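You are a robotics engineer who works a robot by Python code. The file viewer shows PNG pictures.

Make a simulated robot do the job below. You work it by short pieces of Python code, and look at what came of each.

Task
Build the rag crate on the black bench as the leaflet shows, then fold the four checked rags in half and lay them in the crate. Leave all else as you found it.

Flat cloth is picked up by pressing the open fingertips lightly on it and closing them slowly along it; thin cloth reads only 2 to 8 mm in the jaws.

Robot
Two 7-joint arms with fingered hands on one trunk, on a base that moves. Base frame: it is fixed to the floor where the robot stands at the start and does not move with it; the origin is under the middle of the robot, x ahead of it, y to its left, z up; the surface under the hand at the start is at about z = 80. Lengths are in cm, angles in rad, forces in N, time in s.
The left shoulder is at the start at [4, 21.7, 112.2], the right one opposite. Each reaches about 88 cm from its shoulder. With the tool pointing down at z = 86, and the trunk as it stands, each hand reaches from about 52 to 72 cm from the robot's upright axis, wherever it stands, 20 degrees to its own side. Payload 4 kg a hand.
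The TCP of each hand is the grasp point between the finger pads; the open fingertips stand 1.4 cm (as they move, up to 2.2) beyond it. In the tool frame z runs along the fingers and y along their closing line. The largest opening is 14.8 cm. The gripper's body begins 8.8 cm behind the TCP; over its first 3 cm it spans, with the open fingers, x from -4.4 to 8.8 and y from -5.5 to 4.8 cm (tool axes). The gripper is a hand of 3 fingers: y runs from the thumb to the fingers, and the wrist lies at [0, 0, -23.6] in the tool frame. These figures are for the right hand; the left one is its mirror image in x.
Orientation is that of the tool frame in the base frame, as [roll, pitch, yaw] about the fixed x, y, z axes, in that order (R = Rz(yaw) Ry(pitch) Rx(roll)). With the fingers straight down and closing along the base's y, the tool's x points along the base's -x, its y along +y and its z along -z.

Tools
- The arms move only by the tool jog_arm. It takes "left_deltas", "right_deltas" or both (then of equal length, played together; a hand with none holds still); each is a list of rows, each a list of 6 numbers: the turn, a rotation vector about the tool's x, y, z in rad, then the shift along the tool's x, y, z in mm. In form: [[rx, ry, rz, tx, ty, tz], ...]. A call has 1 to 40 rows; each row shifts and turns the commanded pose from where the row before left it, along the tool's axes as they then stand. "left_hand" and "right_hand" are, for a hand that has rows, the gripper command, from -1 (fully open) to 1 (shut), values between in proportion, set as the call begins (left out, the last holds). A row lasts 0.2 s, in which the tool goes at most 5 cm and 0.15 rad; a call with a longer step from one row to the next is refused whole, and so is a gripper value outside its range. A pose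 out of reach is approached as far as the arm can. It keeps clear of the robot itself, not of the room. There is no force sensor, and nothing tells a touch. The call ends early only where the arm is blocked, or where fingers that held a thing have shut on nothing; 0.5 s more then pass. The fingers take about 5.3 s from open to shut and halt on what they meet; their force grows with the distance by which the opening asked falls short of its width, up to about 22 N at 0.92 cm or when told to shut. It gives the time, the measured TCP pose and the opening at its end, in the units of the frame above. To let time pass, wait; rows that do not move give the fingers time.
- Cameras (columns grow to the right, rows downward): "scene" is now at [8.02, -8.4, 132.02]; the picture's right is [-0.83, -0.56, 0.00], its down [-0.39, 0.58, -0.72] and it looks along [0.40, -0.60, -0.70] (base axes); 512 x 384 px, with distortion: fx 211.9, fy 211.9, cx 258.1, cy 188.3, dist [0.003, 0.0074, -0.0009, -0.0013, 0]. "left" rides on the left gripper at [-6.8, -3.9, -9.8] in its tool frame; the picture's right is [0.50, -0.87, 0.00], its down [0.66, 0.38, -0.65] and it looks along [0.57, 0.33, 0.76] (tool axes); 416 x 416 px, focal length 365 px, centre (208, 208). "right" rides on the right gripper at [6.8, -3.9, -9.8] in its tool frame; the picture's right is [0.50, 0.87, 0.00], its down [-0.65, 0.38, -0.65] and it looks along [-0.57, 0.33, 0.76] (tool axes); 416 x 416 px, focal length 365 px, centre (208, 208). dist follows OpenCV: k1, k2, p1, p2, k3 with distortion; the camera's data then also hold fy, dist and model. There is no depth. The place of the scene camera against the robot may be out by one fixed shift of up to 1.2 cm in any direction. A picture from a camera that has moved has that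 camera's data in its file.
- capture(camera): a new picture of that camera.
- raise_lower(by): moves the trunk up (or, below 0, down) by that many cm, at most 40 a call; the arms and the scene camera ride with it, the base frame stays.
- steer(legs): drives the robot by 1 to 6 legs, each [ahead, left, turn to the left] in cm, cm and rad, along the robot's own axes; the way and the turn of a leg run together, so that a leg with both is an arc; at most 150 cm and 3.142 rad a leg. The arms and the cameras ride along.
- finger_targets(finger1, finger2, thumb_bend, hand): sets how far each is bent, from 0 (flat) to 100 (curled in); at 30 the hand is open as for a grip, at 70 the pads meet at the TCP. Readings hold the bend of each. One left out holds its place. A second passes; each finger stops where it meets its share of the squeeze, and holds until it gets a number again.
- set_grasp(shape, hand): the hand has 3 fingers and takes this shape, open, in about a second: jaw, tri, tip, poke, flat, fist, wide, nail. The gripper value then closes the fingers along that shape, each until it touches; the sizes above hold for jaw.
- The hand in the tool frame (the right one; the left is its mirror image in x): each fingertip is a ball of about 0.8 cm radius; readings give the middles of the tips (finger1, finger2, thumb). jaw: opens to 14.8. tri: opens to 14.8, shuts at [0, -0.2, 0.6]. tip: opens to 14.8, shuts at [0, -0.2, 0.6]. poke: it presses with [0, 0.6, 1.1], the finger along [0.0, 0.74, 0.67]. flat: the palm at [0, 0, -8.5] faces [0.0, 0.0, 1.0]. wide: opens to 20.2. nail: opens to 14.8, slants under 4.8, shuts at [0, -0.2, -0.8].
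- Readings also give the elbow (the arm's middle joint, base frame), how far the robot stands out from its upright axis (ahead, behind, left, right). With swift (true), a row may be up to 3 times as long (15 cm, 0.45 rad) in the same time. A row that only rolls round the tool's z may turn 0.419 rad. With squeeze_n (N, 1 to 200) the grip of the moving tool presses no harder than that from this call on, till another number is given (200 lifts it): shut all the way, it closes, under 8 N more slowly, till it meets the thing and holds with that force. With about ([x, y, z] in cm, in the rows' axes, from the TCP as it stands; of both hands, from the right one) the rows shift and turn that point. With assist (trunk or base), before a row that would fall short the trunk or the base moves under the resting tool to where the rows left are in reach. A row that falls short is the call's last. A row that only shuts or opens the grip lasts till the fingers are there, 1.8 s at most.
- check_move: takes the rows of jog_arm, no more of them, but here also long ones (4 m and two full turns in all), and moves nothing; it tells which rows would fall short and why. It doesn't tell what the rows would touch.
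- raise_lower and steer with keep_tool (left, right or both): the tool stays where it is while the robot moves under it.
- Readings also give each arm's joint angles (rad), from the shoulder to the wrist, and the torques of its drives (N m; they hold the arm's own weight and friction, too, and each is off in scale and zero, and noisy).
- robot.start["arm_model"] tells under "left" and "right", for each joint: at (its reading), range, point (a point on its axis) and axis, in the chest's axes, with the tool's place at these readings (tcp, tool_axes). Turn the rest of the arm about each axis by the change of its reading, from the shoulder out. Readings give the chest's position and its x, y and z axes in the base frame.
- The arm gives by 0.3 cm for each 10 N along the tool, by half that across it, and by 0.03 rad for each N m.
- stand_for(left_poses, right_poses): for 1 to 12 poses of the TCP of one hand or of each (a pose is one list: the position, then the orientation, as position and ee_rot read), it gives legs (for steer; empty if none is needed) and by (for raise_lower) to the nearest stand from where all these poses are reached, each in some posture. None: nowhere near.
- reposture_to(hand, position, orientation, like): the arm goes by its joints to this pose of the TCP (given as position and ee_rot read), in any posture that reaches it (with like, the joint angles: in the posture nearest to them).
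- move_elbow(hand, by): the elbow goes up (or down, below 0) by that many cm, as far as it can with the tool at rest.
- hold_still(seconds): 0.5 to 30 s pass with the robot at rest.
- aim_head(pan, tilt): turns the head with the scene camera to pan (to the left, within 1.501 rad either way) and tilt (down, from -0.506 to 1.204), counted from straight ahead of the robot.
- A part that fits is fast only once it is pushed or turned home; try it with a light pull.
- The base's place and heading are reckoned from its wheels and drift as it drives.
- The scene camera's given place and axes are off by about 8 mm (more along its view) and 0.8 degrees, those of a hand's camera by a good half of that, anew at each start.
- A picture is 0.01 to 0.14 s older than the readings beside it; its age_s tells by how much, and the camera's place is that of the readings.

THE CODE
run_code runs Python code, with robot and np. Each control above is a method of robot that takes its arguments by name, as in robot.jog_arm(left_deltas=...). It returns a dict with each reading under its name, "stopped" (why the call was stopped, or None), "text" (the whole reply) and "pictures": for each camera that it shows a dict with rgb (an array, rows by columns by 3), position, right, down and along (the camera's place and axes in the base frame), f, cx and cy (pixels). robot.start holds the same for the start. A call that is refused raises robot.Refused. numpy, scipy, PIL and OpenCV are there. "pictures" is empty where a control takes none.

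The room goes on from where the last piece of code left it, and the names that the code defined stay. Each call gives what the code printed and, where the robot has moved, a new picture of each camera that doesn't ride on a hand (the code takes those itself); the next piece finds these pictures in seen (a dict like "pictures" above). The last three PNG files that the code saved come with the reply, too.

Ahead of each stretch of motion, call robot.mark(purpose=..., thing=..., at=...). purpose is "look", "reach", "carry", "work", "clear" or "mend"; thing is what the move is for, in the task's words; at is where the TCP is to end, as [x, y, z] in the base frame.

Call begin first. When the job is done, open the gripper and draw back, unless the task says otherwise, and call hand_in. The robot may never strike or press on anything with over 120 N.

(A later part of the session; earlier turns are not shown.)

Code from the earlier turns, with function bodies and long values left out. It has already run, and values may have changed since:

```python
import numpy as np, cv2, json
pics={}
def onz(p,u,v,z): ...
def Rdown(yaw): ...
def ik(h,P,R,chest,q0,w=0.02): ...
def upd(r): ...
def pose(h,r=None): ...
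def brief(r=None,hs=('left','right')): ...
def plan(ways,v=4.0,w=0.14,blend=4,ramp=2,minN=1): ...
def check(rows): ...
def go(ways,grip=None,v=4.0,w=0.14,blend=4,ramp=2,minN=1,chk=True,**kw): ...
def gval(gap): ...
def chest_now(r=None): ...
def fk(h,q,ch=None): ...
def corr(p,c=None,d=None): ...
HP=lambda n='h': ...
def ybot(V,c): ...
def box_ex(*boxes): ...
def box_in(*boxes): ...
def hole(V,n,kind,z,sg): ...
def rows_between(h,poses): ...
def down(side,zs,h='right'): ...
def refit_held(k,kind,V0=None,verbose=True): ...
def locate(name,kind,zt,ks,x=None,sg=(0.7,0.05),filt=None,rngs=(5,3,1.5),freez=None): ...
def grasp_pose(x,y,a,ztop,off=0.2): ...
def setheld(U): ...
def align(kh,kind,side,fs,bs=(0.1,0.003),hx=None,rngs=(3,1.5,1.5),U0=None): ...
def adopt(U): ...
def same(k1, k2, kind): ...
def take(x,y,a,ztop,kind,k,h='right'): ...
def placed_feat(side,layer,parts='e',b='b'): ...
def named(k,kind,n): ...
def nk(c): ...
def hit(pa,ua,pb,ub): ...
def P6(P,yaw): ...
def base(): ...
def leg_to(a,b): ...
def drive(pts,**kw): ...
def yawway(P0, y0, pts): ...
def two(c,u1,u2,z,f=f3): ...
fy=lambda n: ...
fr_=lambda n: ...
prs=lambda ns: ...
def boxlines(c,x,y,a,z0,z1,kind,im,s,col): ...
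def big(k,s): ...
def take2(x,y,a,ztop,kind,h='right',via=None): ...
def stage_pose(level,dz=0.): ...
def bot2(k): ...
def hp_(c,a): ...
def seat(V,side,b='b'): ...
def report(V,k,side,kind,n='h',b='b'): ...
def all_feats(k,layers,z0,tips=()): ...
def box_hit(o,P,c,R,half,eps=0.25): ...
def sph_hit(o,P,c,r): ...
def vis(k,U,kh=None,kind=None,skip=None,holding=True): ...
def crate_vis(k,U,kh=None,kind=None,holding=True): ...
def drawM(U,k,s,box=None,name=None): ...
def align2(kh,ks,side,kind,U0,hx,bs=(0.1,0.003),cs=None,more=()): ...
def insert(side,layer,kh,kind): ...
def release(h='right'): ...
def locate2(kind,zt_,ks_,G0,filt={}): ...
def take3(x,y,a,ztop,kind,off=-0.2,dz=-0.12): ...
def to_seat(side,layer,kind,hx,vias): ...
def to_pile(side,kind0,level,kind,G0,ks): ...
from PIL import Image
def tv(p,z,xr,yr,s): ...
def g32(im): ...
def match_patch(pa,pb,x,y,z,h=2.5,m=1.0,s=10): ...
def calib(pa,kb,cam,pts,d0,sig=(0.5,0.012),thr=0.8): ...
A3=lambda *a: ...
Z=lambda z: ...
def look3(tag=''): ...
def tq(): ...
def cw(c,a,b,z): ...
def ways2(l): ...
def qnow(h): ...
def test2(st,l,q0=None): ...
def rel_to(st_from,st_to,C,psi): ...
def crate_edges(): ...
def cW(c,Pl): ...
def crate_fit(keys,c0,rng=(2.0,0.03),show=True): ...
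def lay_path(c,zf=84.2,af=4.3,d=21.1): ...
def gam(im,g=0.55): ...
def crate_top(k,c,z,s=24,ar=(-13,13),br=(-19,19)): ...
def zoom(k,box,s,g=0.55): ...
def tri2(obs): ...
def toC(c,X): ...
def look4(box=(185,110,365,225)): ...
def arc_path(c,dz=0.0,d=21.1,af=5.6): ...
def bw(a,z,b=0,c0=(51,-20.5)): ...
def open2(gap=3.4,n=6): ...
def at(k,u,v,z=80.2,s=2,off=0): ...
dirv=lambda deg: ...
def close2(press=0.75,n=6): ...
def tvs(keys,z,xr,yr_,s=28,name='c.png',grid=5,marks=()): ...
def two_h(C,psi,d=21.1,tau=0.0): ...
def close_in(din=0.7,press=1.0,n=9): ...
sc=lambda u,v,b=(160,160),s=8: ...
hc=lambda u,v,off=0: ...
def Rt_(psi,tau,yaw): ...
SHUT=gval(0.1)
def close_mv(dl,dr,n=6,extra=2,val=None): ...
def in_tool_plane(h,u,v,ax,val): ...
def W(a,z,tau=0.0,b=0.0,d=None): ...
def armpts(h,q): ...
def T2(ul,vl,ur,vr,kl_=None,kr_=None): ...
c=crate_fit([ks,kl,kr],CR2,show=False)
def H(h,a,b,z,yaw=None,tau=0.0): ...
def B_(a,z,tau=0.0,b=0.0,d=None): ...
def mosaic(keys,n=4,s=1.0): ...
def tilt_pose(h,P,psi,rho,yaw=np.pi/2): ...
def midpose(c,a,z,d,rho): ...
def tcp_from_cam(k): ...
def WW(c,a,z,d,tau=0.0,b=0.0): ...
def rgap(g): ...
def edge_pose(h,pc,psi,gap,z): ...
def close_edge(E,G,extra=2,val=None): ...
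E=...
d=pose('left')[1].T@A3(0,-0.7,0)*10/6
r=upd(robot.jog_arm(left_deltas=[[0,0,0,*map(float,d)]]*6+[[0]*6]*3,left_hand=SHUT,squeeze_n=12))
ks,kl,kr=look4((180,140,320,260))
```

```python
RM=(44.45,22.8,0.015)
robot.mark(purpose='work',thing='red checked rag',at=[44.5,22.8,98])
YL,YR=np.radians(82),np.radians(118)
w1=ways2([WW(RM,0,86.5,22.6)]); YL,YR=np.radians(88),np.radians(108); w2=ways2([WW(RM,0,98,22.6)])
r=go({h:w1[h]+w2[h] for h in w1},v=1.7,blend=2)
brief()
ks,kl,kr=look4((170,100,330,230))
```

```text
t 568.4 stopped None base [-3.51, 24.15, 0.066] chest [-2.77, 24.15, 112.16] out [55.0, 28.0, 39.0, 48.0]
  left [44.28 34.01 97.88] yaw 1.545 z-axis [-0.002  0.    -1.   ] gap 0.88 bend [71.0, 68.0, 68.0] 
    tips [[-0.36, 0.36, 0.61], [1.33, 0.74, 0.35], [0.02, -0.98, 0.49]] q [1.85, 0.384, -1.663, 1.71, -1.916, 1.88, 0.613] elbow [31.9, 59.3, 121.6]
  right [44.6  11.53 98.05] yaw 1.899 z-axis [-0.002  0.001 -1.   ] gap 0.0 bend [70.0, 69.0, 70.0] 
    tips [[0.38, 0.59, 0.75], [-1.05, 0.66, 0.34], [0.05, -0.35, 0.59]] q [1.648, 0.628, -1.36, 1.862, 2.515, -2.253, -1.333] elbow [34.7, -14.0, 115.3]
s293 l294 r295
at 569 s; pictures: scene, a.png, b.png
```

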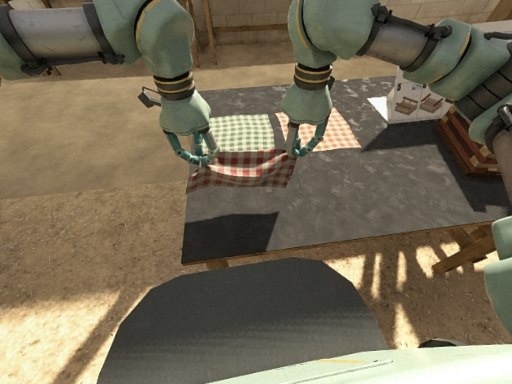

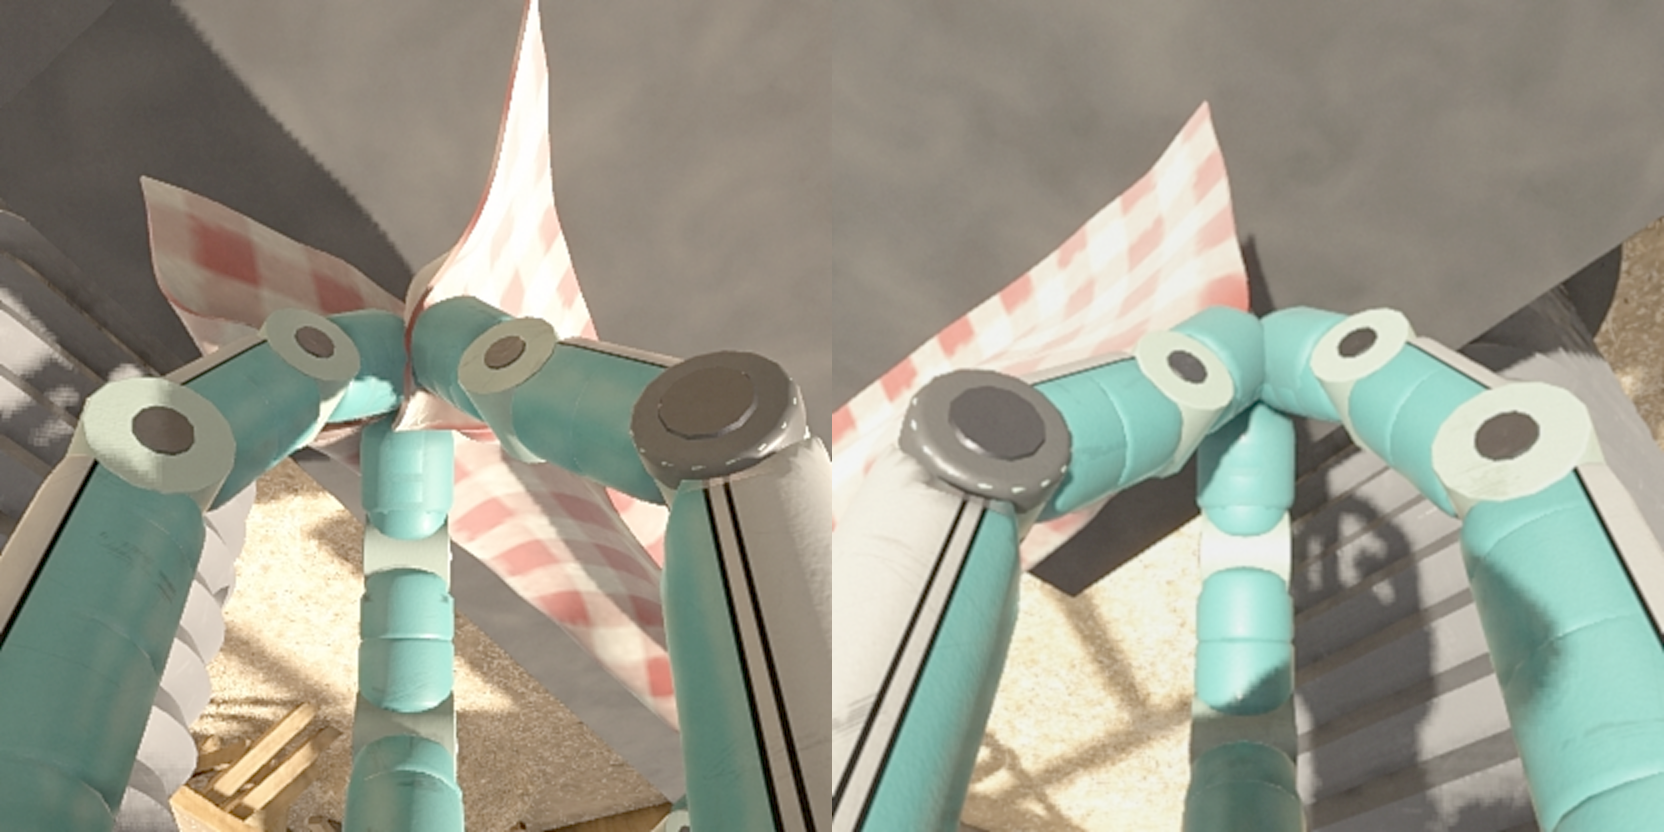

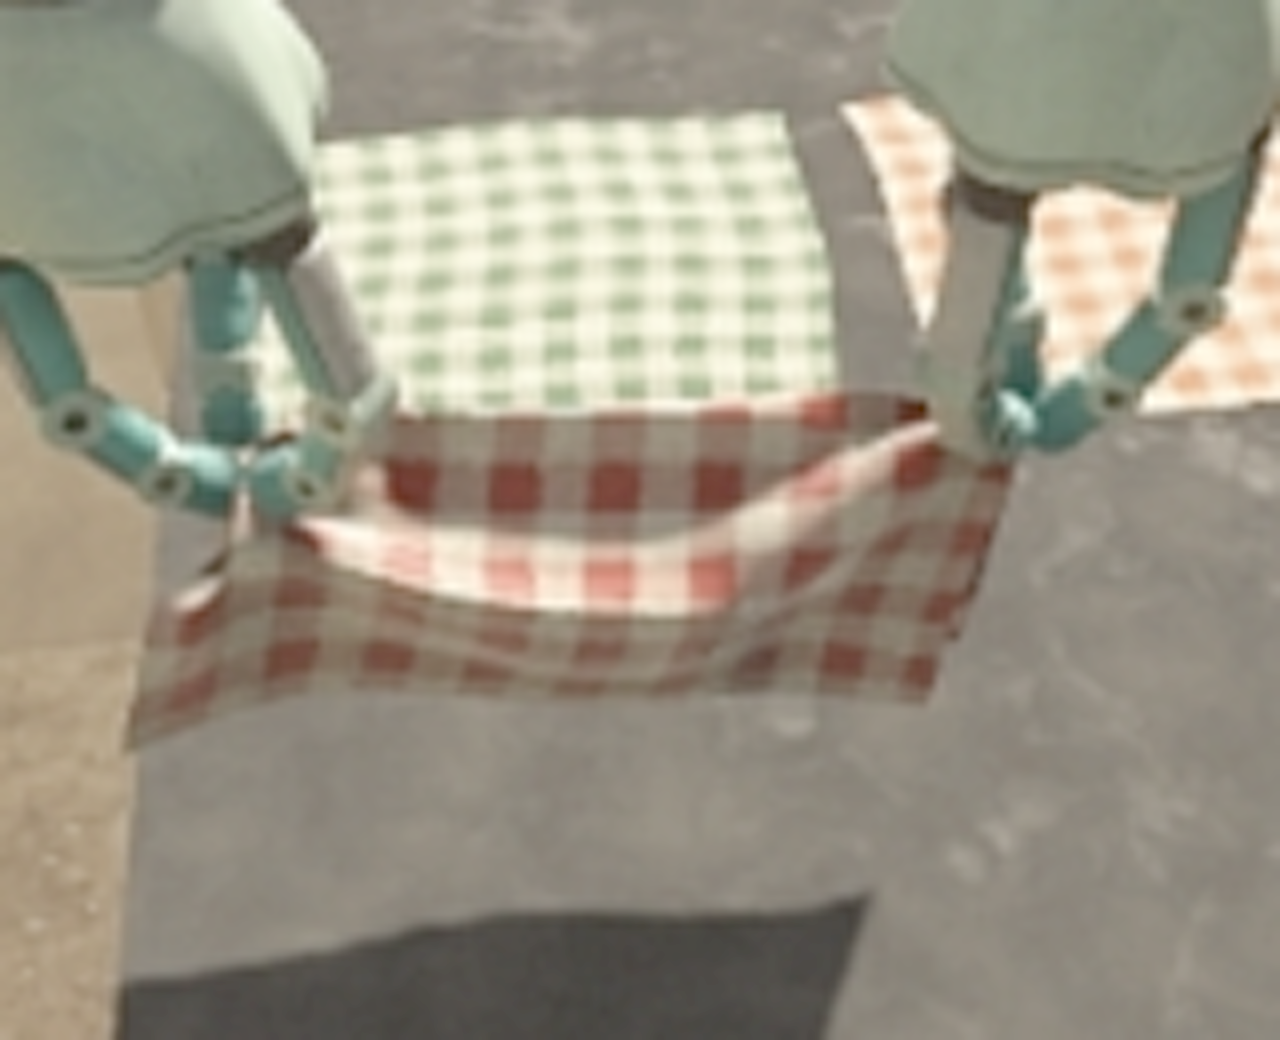

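```python
S=lambda u,v: sc(u,v,(170,100),8)
X,e=tri2([(kl,*hc(142,178)),(ks,*S(125,752))]); print('NL',toC(RM,X).round(1),round(e,2))
X,e=tri2([(kr,*hc(1206,102,832)),(ks,*S(955,635))]); print('FR?',toC(RM,X).round(1),round(e,2))
for z in (85,86,87,88,89):
    print(z,'FL',toC(RM,at(kl,533,-5,z)).round(1),'FR',toC(RM,at(kr,1206,102,z,off=832)).round(1),'NR',toC(RM,onz(corr(pics[ks]),*S(928,702),z)).round(1),'Nmid',toC(RM,onz(corr(pics[ks]),*S(560,695),z)).round(1))
print([toC(RM,pose(h)[0]).round(1) for h in('left','right')])
```

```text
NL [-4.7 15.3 90.9] 0.05
FR? [  1.4 -10.9  85.7] 0.17
85 FL [ 4.9 12.4 85. ] FR [  1.2 -10.8  85. ] NR [-0.7 -9.4 85. ] Nmid [ 0.9  3.  85. ]
86 FL [ 4.9 12.6 86. ] FR [  1.4 -11.1  86. ] NR [-1.5 -9.2 86. ] Nmid [ 0.1  3.  86. ]
87 FL [ 4.9 12.9 87. ] FR [  1.6 -11.3  87. ] NR [-2.3 -9.  87. ] Nmid [-0.7  2.9 87. ]
88 FL [ 4.9 13.1 88. ] FR [  1.8 -11.6  88. ] NR [-3.1 -8.7 88. ] Nmid [-1.5  2.9 88. ]
89 FL [ 4.9 13.4 89. ] FR [  2.  -11.8  89. ] NR [-3.8 -8.5 89. ] Nmid [-2.3  2.8 89. ]
[array([-0. , 11.2, 97.9]), array([ -0. , -11.3,  98. ])]
at 569 s; pictures: none, as the robot has not moved
```

```python
robot.mark(purpose='mend',thing='red checked rag',at=list(map(float,pose('left')[0])))
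r=upd(robot.finger_targets(finger1=59,hand='left')); print(r['stopped'])
brief()
ks,kl,kr=look4((170,100,330,230))
```

```text
None
t 570.0 stopped None base [-3.51, 24.15, 0.066] chest [-2.77, 24.15, 112.16] out [55.0, 28.0, 39.0, 48.0]
  left [44.25 34.   97.87] yaw 1.543 z-axis [-0.002  0.    -1.   ] gap 0.8 bend [63.0, 70.0, 69.0] 
    tips [[-1.73, 1.02, 0.65], [0.94, 0.79, 0.14], [0.04, -0.54, 0.26]] q [1.85, 0.384, -1.663, 1.71, -1.916, 1.88, 0.613] elbow [31.9, 59.3, 121.6]
  right [44.59 11.53 98.04] yaw 1.901 z-axis [-0.002  0.001 -1.   ] gap 0.0 bend [70.0, 69.0, 70.0] 
    tips [[0.38, 0.59, 0.75], [-1.05, 0.66, 0.34], [0.05, -0.35, 0.59]] q [1.648, 0.628, -1.36, 1.862, 2.515, -2.253, -1.333] elbow [34.7, -14.0, 115.3]
s296 l297 r298
at 571 s; pictures: scene, a.png, b.png
```

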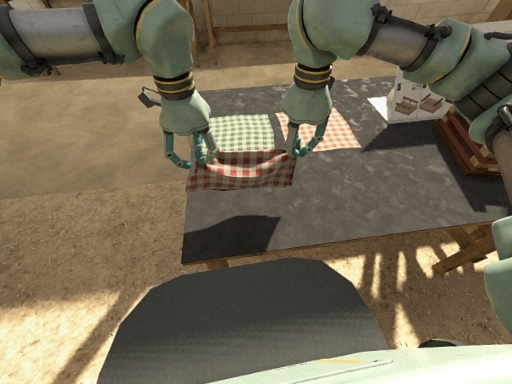

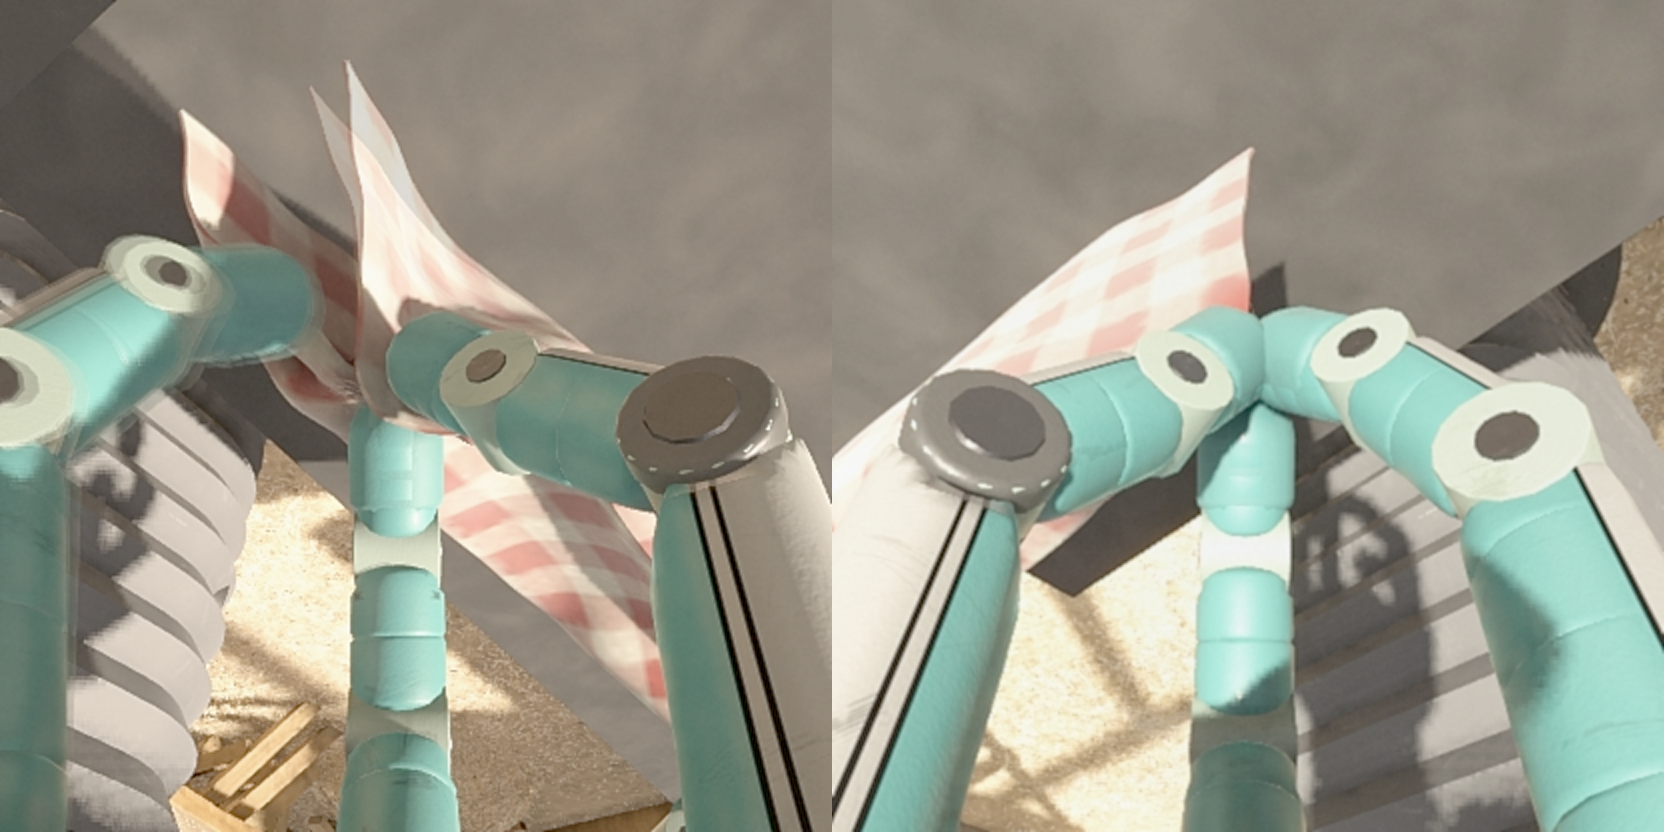

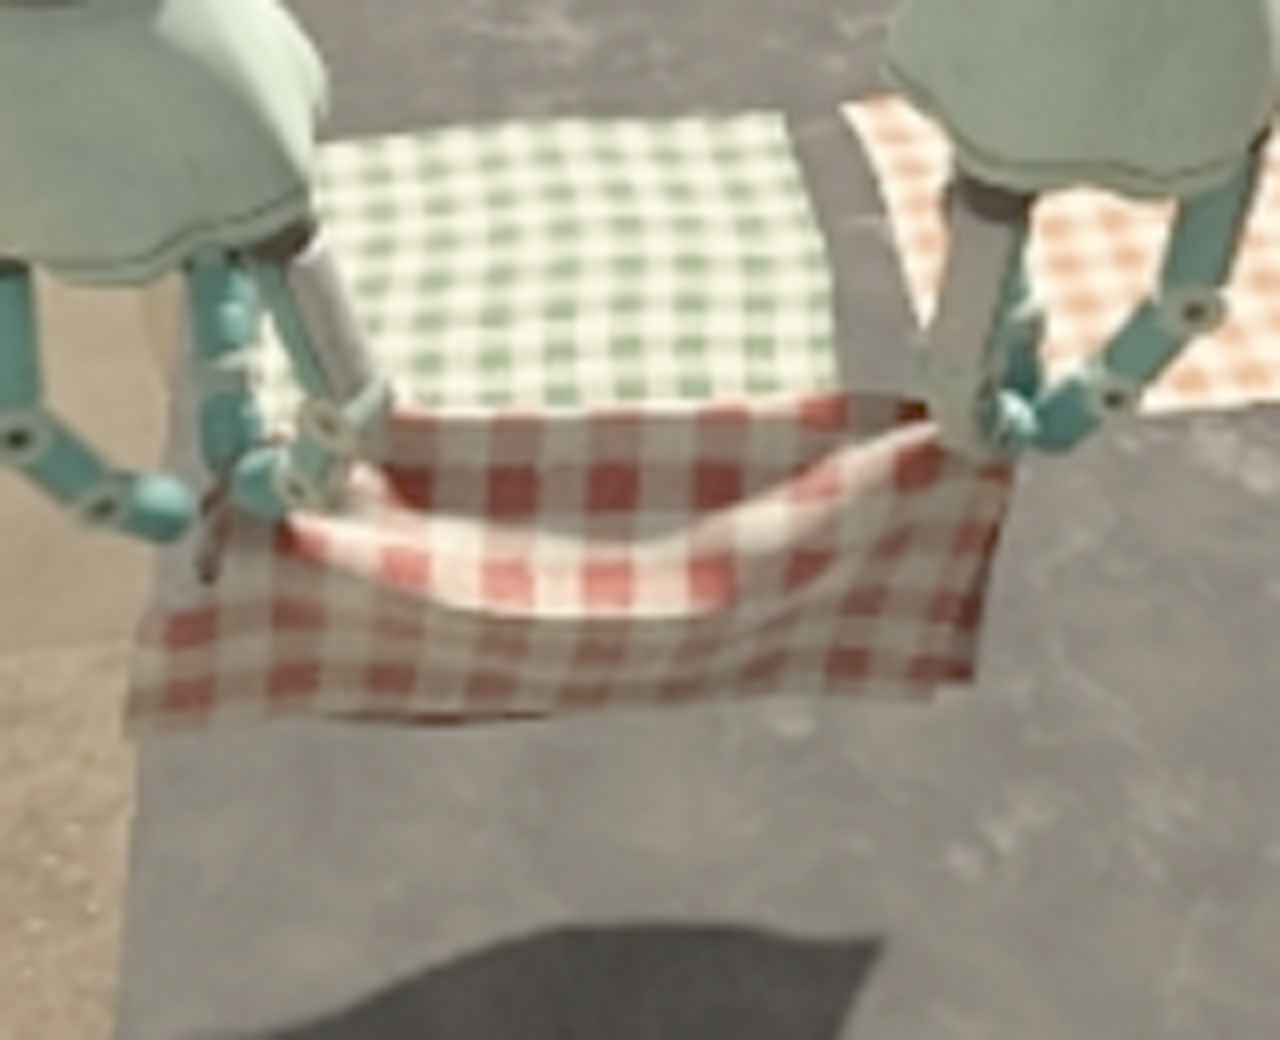

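```python
ks,kl,kr=look4((170,100,330,230))
s=pics[kl]['state']; c=robot.capture(camera='left'); print(c['left_bend'],c['left_fingertips'],c['left_finger_gap'])
```

```text
s299 l300 r301
Traceback (most recent call last):
  File "code179", line 2, in <module>
    s=pics[kl]['state']; c=robot.capture(camera='left'); print(c['left_bend'],c['left_fingertips'],c['left_finger_gap'])
                                                               ~^^^^^^^^^^^^^
KeyError: 'left_bend'
at 572 s; pictures: a.png, b.png
```

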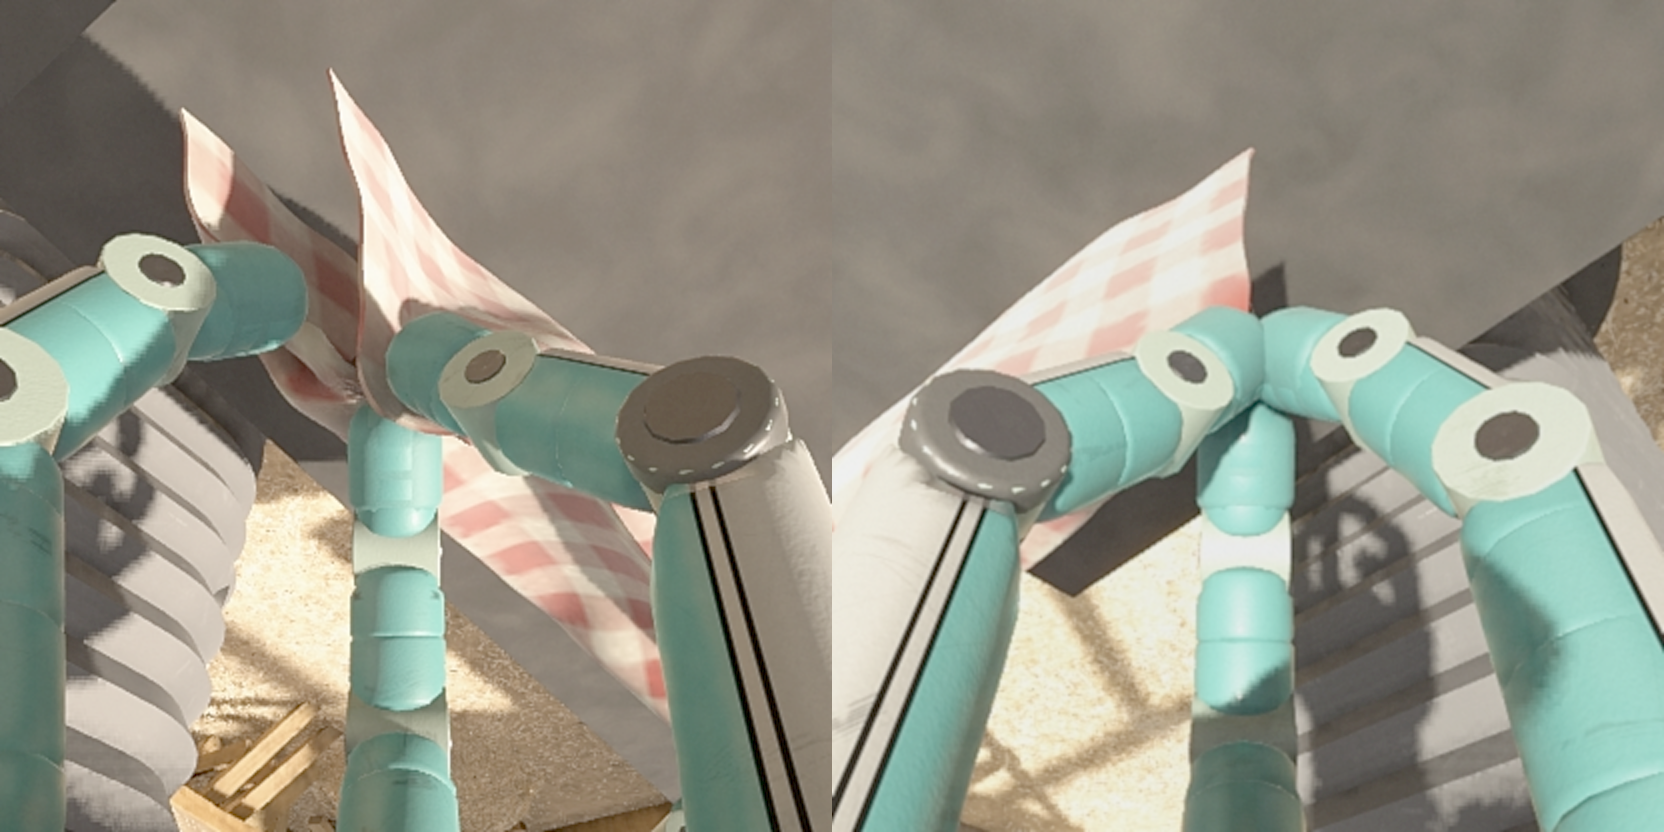

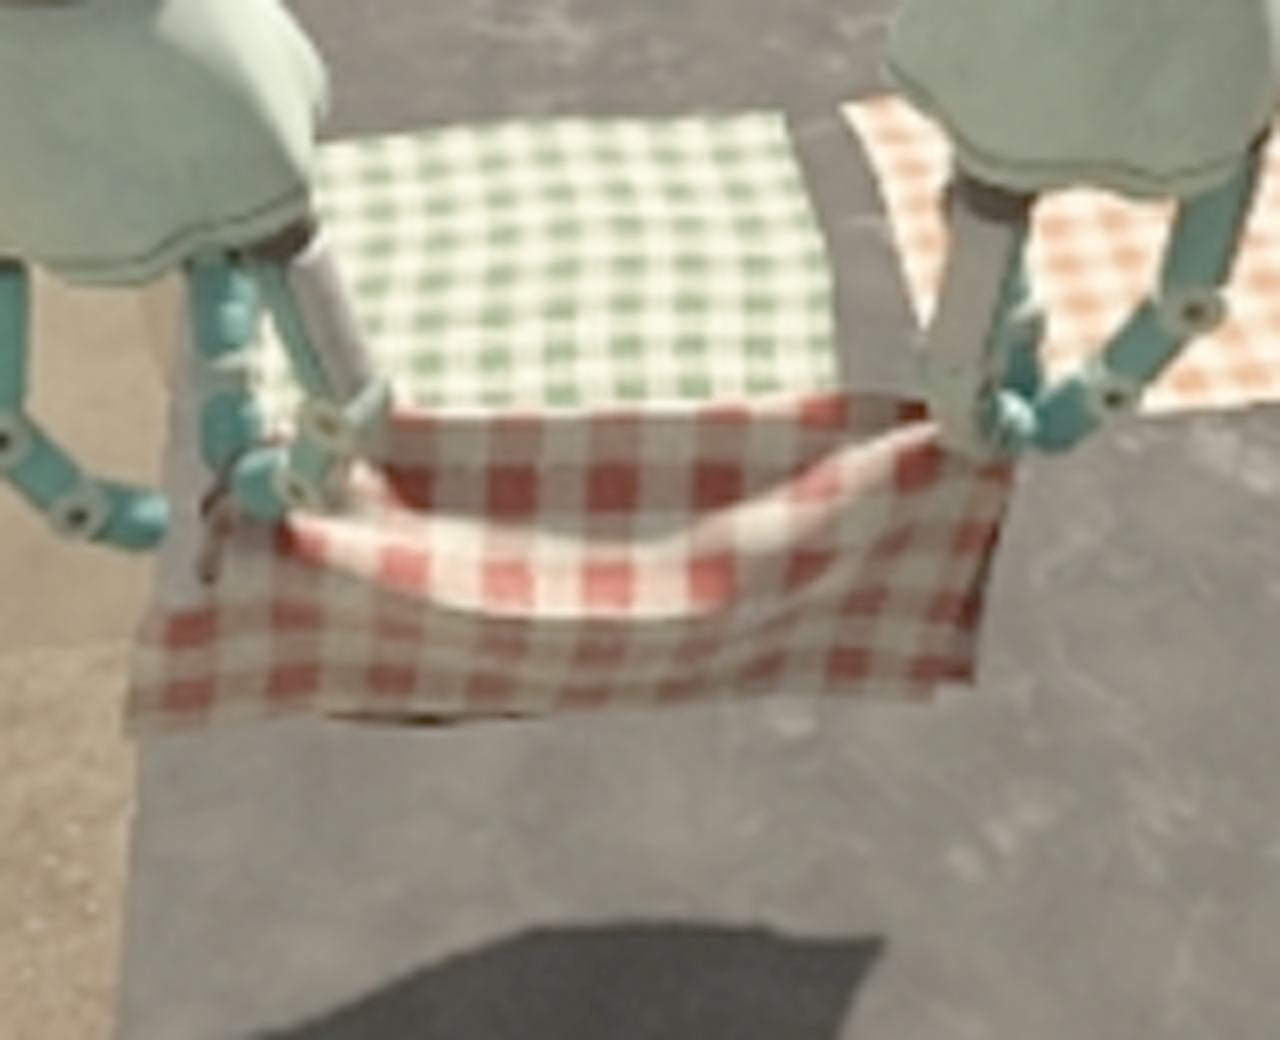

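```python
X,e=tri2([(kl,*hc(183,109)),(ks,*S(128,738))]); print('NL',toC(RM,X).round(1),round(e,2))
X,e=tri2([(kr,*hc(1253,148,832)),(ks,*S(975,683))]); print('FR',toC(RM,X).round(1),round(e,2))
for z in (85,86,87,88,89):
    print(z,'FL',toC(RM,at(kl,331,68,z)).round(1),'NR',toC(RM,onz(corr(pics[ks]),*S(935,700),z)).round(1),'Nmid',toC(RM,onz(corr(pics[ks]),*S(560,712),z)).round(1))
Image.fromarray(zoom(ks,(180,140,305,200),12,0.45)).save('b.png')
```

```text
NL [-3.3 15.8 89.8] 0.02
FR [ -0.6 -11.1  85.6] 0.07
85 FL [-0.9 13.8 85. ] NR [-0.6 -9.7 85. ] Nmid [ 0.2  3.  85. ]
86 FL [-0.6 14.  86. ] NR [-1.4 -9.4 86. ] Nmid [-0.6  3.  86. ]
87 FL [-0.4 14.1 87. ] NR [-2.2 -9.2 87. ] Nmid [-1.4  2.9 87. ]
88 FL [-0.2 14.3 88. ] NR [-3. -9. 88.] Nmid [-2.2  2.9 88. ]
89 FL [ 0.1 14.5 89. ] NR [-3.8 -8.7 89. ] Nmid [-3.   2.9 89. ]
at 572 s; pictures: b.png
```

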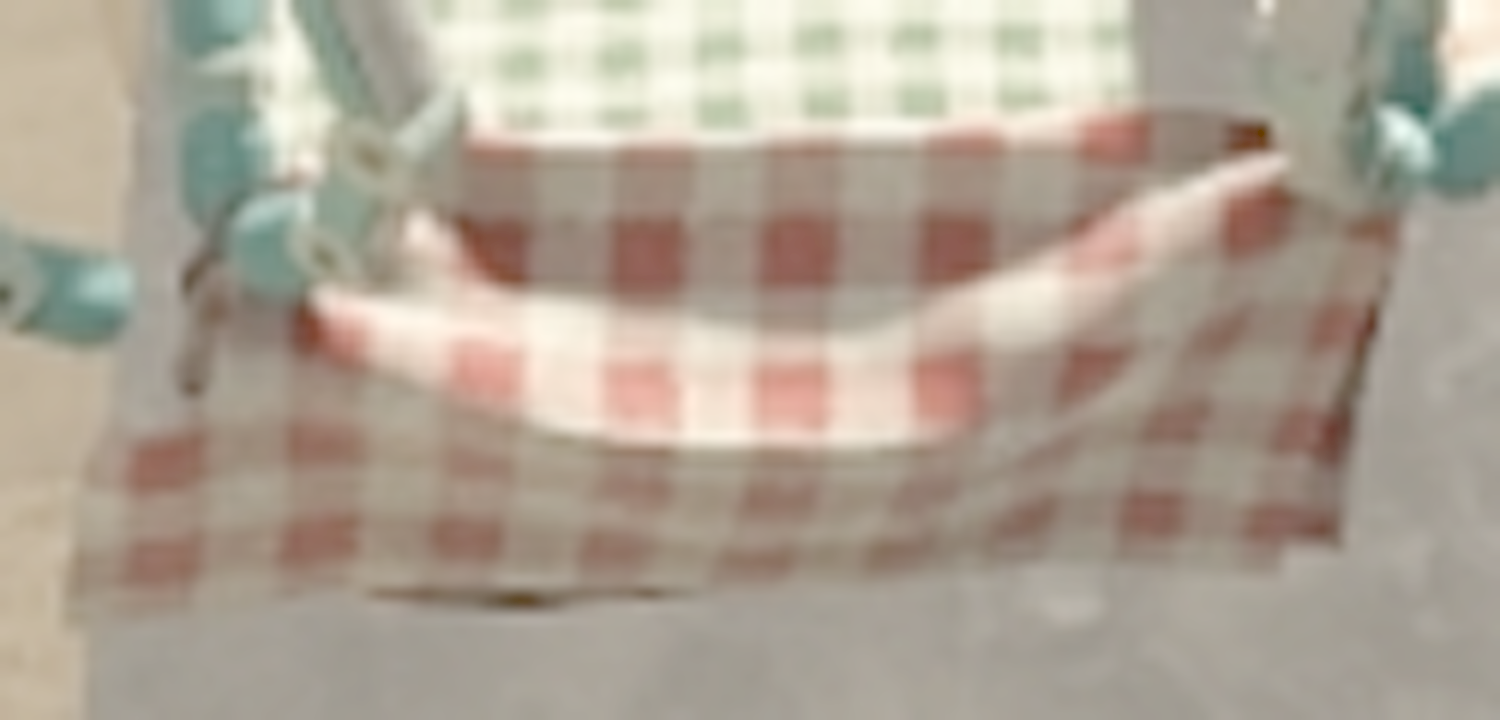

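```python
def Hh(c,h,a,b,z,yaw,tau): return (cw(c,a,b,z),Rt_(c[2],tau,np.radians(yaw)))
WL=[(5.0,8.7,93.5,.3),(8.3,8.7,89.6,.45),(6.5,8.7,87.6,.48),(3.8,8.7,85.0,.5),(1.3,8.7,82.9,.5)]
WR=[(5.0,-13.8,95.5,.3),(7.8,-13.8,92.0,.45),(5.5,-13.8,89.6,.48),(2.0,-13.8,86.0,.5),(-1.3,-13.7,83.0,.5)]
ways={'left':[Hh(RM,'left',a,b,z,88,t) for a,b,z,t in WL],'right':[Hh(RM,'right',a,b,z,108,t) for a,b,z,t in WR]}
for h in ways:
    q=qnow(h)
    for P,R in ways[h]:
        q,e=ik(h,P,R,chest_now(),q); print(h,P.round(1),q.round(2),round(e,3),fk(h,q)[2][3].round(1))
print(check(plan(ways,1.2,0.1,2))[1])
```

```text
left [49.3 31.6 93.5] [ 1.75  0.33 -1.69  1.78 -2.23  1.7   0.85] 0.0 [ 33.4  57.9 118.2]
left [52.6 31.6 89.6] [ 1.67  0.33 -1.75  1.78 -2.44  1.6   0.96] 0.0 [ 33.9  57.7 115.1]
left [50.8 31.6 87.6] [ 1.64  0.34 -1.78  1.87 -2.54  1.62  1.06] 0.0 [ 33.8  58.2 113.9]
left [48.1 31.6 85. ] [ 1.59  0.35 -1.82  1.98 -2.65  1.65  1.16] 0.0 [ 33.8  58.4 112.3]
left [45.6 31.5 82.9] [ 1.56  0.34 -1.86  2.06 -2.73  1.68  1.24] 0.0 [ 33.8  58.3 110.9]
right [49.7  9.1 95.5] [ 1.46  0.7  -1.22  1.97  2.09 -2.21 -1.43] 0.0 [ 33.5 -16.2 110.1]
right [52.5  9.1 92. ] [ 1.31  0.7  -1.17  2.01  1.77 -2.13 -1.51] 0.0 [ 32.8 -16.2 105.6]
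right [50.2  9.1 89.6] [ 1.24  0.73 -1.19  2.12  1.69 -2.12 -1.44] 0.0 [ 31.8 -17.2 103.8]
right [46.7  9.  86. ] [ 1.14  0.76 -1.23  2.25  1.58 -2.12 -1.34] 0.0 [ 30.2 -18.1 101.3]
right [43.4  9.1 83. ] [ 1.06  0.77 -1.28  2.35  1.5  -2.15 -1.25] 0.0 [ 29.  -18.5  99.3]
every row is in reach
left fingertips at the last pose, as now bent (base frame): [[44.7, 34.0, 81.8], [45.0, 30.5, 82.4], [46.2, 31.5, 82.9]]
right fingertips at the last pose, as now bent (base frame): [[43.4, 8.5, 82.2], [42.7, 9.9, 82.2], [44.0, 9.2, 82.6]]
at 572 s; pictures: scene
```

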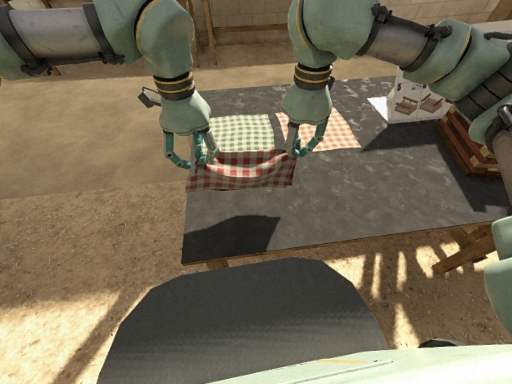

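```python
robot.mark(purpose='work',thing='red checked rag',at=list(map(float,cw(RM,0,-2.5,83))))
r=go({h:ways[h][:2] for h in ways},v=1.8,w=0.1,blend=2)
brief()
ks,kl,kr=look4((180,120,330,240))
```

```text
t 574.8 stopped None base [-3.51, 24.15, 0.066] chest [-2.77, 24.11, 112.2] out [60.0, 28.0, 37.0, 50.0]
  left [52.6  31.64 89.58] yaw 1.561 z-axis [ 0.432  0.005 -0.902] gap 1.65 bend [59.0, 70.0, 69.0] 
    tips [[-2.42, 1.37, 0.65], [0.94, 0.79, 0.14], [0.04, -0.54, 0.26]] q [1.686, 0.337, -1.765, 1.803, -2.429, 1.59, 0.986] elbow [33.6, 57.9, 115.8]
  right [52.53  9.04 92.02] yaw 1.875 z-axis [ 0.439  0.014 -0.898] gap 0.0 bend [70.0, 69.0, 70.0] 
    tips [[0.38, 0.59, 0.75], [-1.05, 0.66, 0.34], [0.05, -0.35, 0.59]] q [1.276, 0.691, -1.122, 2.025, 1.789, -2.182, -1.487] elbow [32.6, -16.2, 104.9]
s302 l303 r304
at 575 s; pictures: scene, a.png, b.png
```

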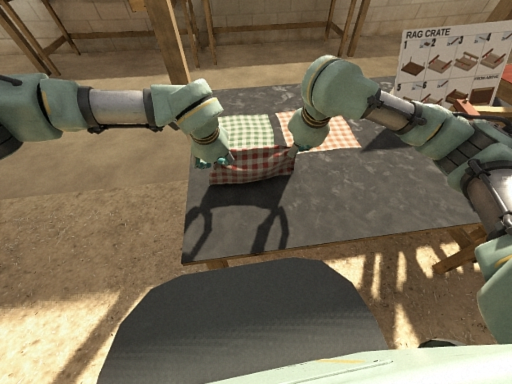

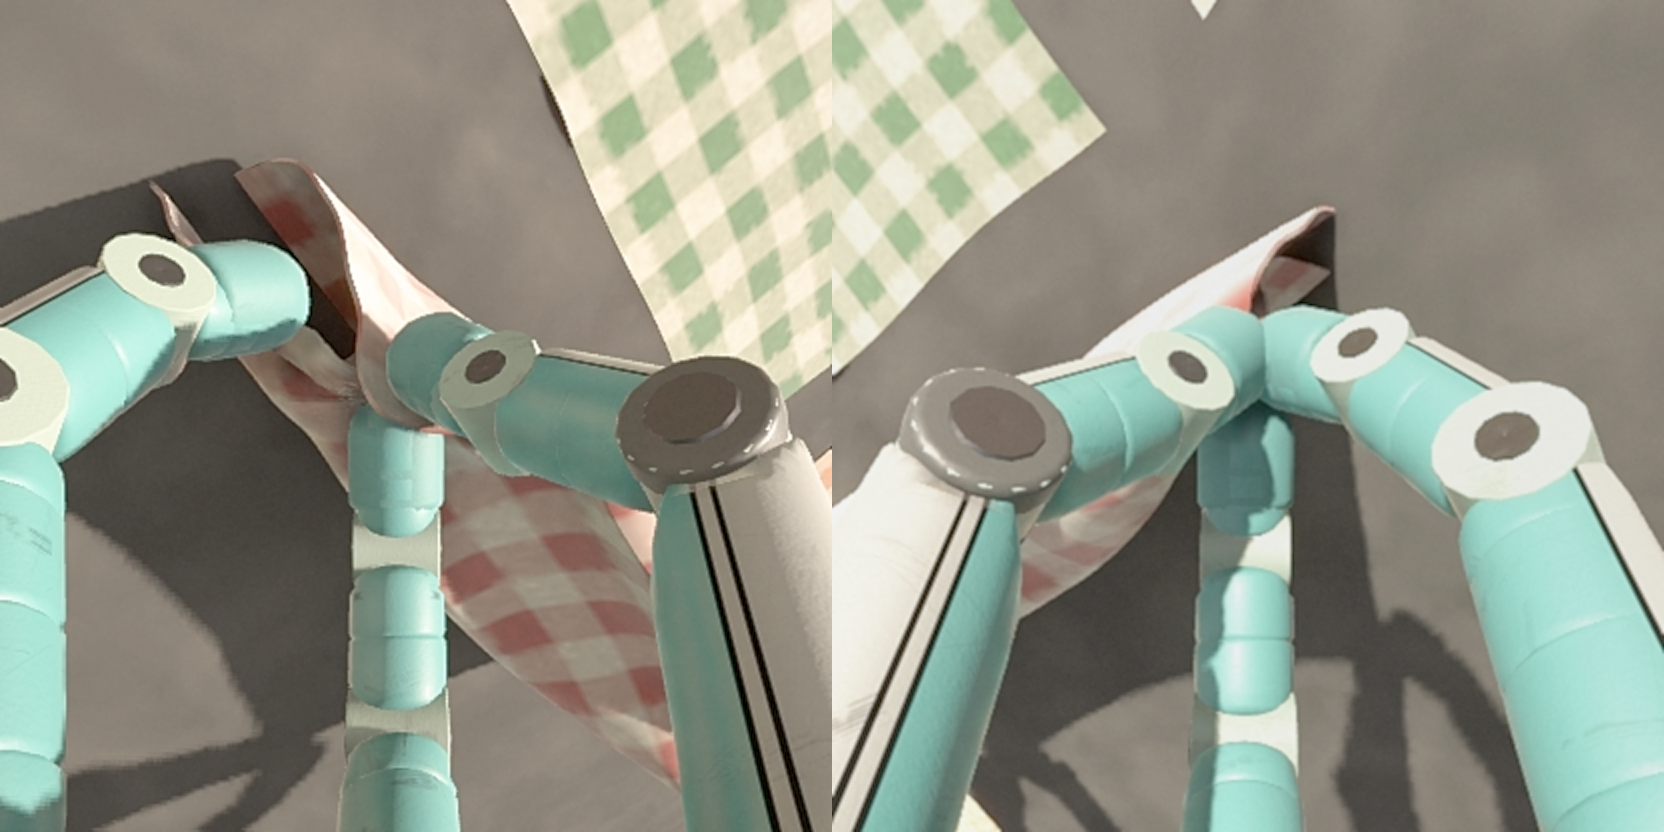

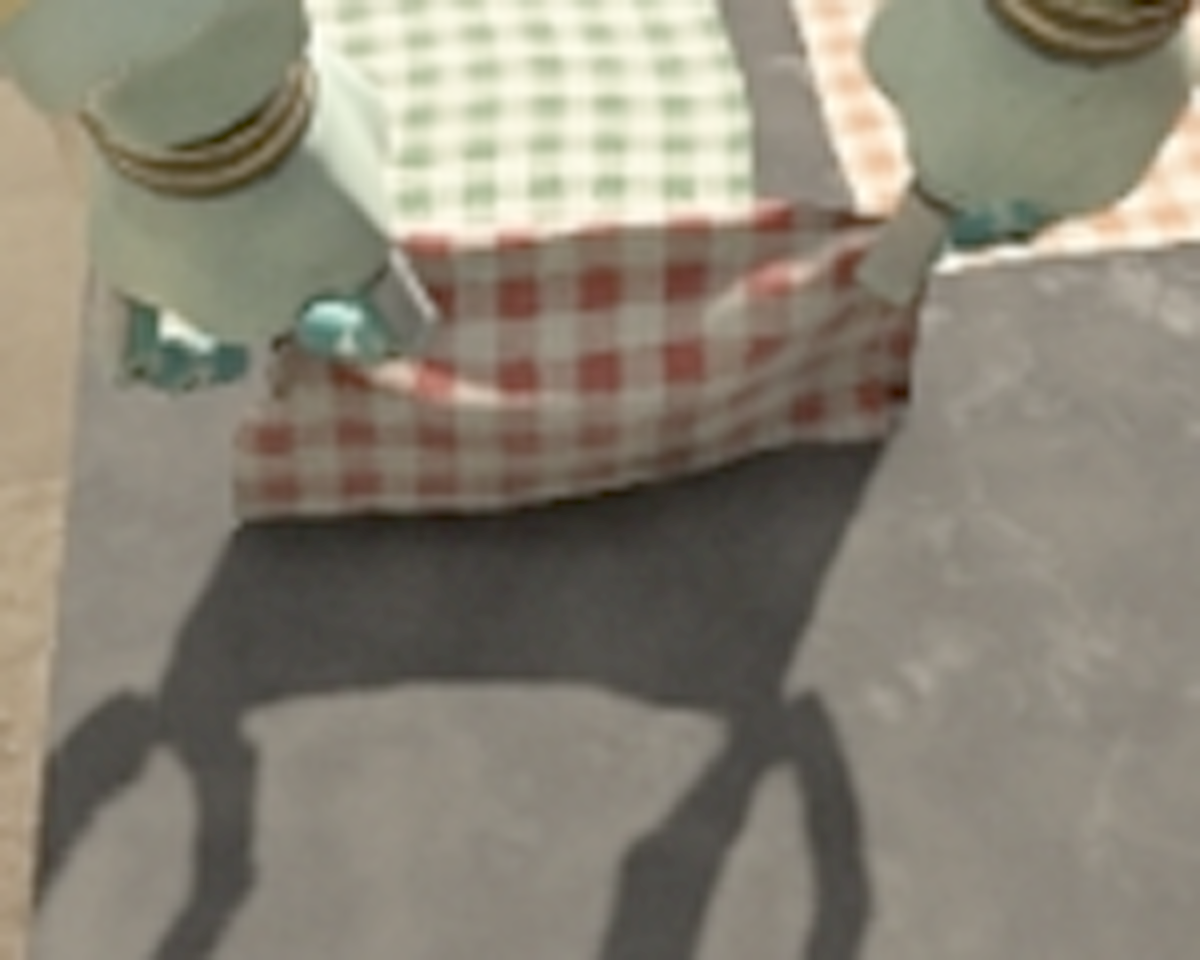

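```python
WL=[(6.3,8.7,90.0,.45),(3.8,8.7,89.6,.43),(1.0,8.7,86.6,.4),(-2.4,8.7,83.0,.36)]
WR=[(5.8,-13.8,92.2,.45),(3.3,-13.8,91.6,.43),(-0.6,-13.8,87.5,.4),(-4.8,-13.7,83.1,.36)]
ways={'left':[Hh(RM,'left',a,b,z,88,t) for a,b,z,t in WL],'right':[Hh(RM,'right',a,b,z,108,t) for a,b,z,t in WR]}
r=go(ways,v=1.1,w=0.1,blend=1.5)
brief()
ks,kl,kr=look4((180,140,330,260))
```

```text
t 578.9 stopped None base [-3.5, 24.15, 0.066] chest [-2.84, 24.12, 112.16] out [50.0, 28.0, 38.0, 52.0]
  left [41.96 31.51 83.01] yaw 1.550 z-axis [ 0.359  0.01  -0.933] gap 1.65 bend [59.0, 70.0, 69.0] 
    tips [[-2.42, 1.37, 0.65], [0.94, 0.79, 0.14], [0.04, -0.54, 0.26]] q [1.588, 0.351, -1.84, 2.112, -2.58, 1.693, 1.236] elbow [33.6, 58.4, 112.0]
  right [39.85  9.02 83.07] yaw 1.878 z-axis [ 0.356 -0.001 -0.935] gap 0.0 bend [70.0, 69.0, 70.0] 
    tips [[0.38, 0.59, 0.75], [-1.05, 0.66, 0.34], [0.05, -0.35, 0.59]] q [1.121, 0.766, -1.297, 2.393, 1.73, -2.224, -1.126] elbow [29.7, -18.4, 100.6]
s305 l306 r307
at 579 s; pictures: scene, a.png, b.png
```

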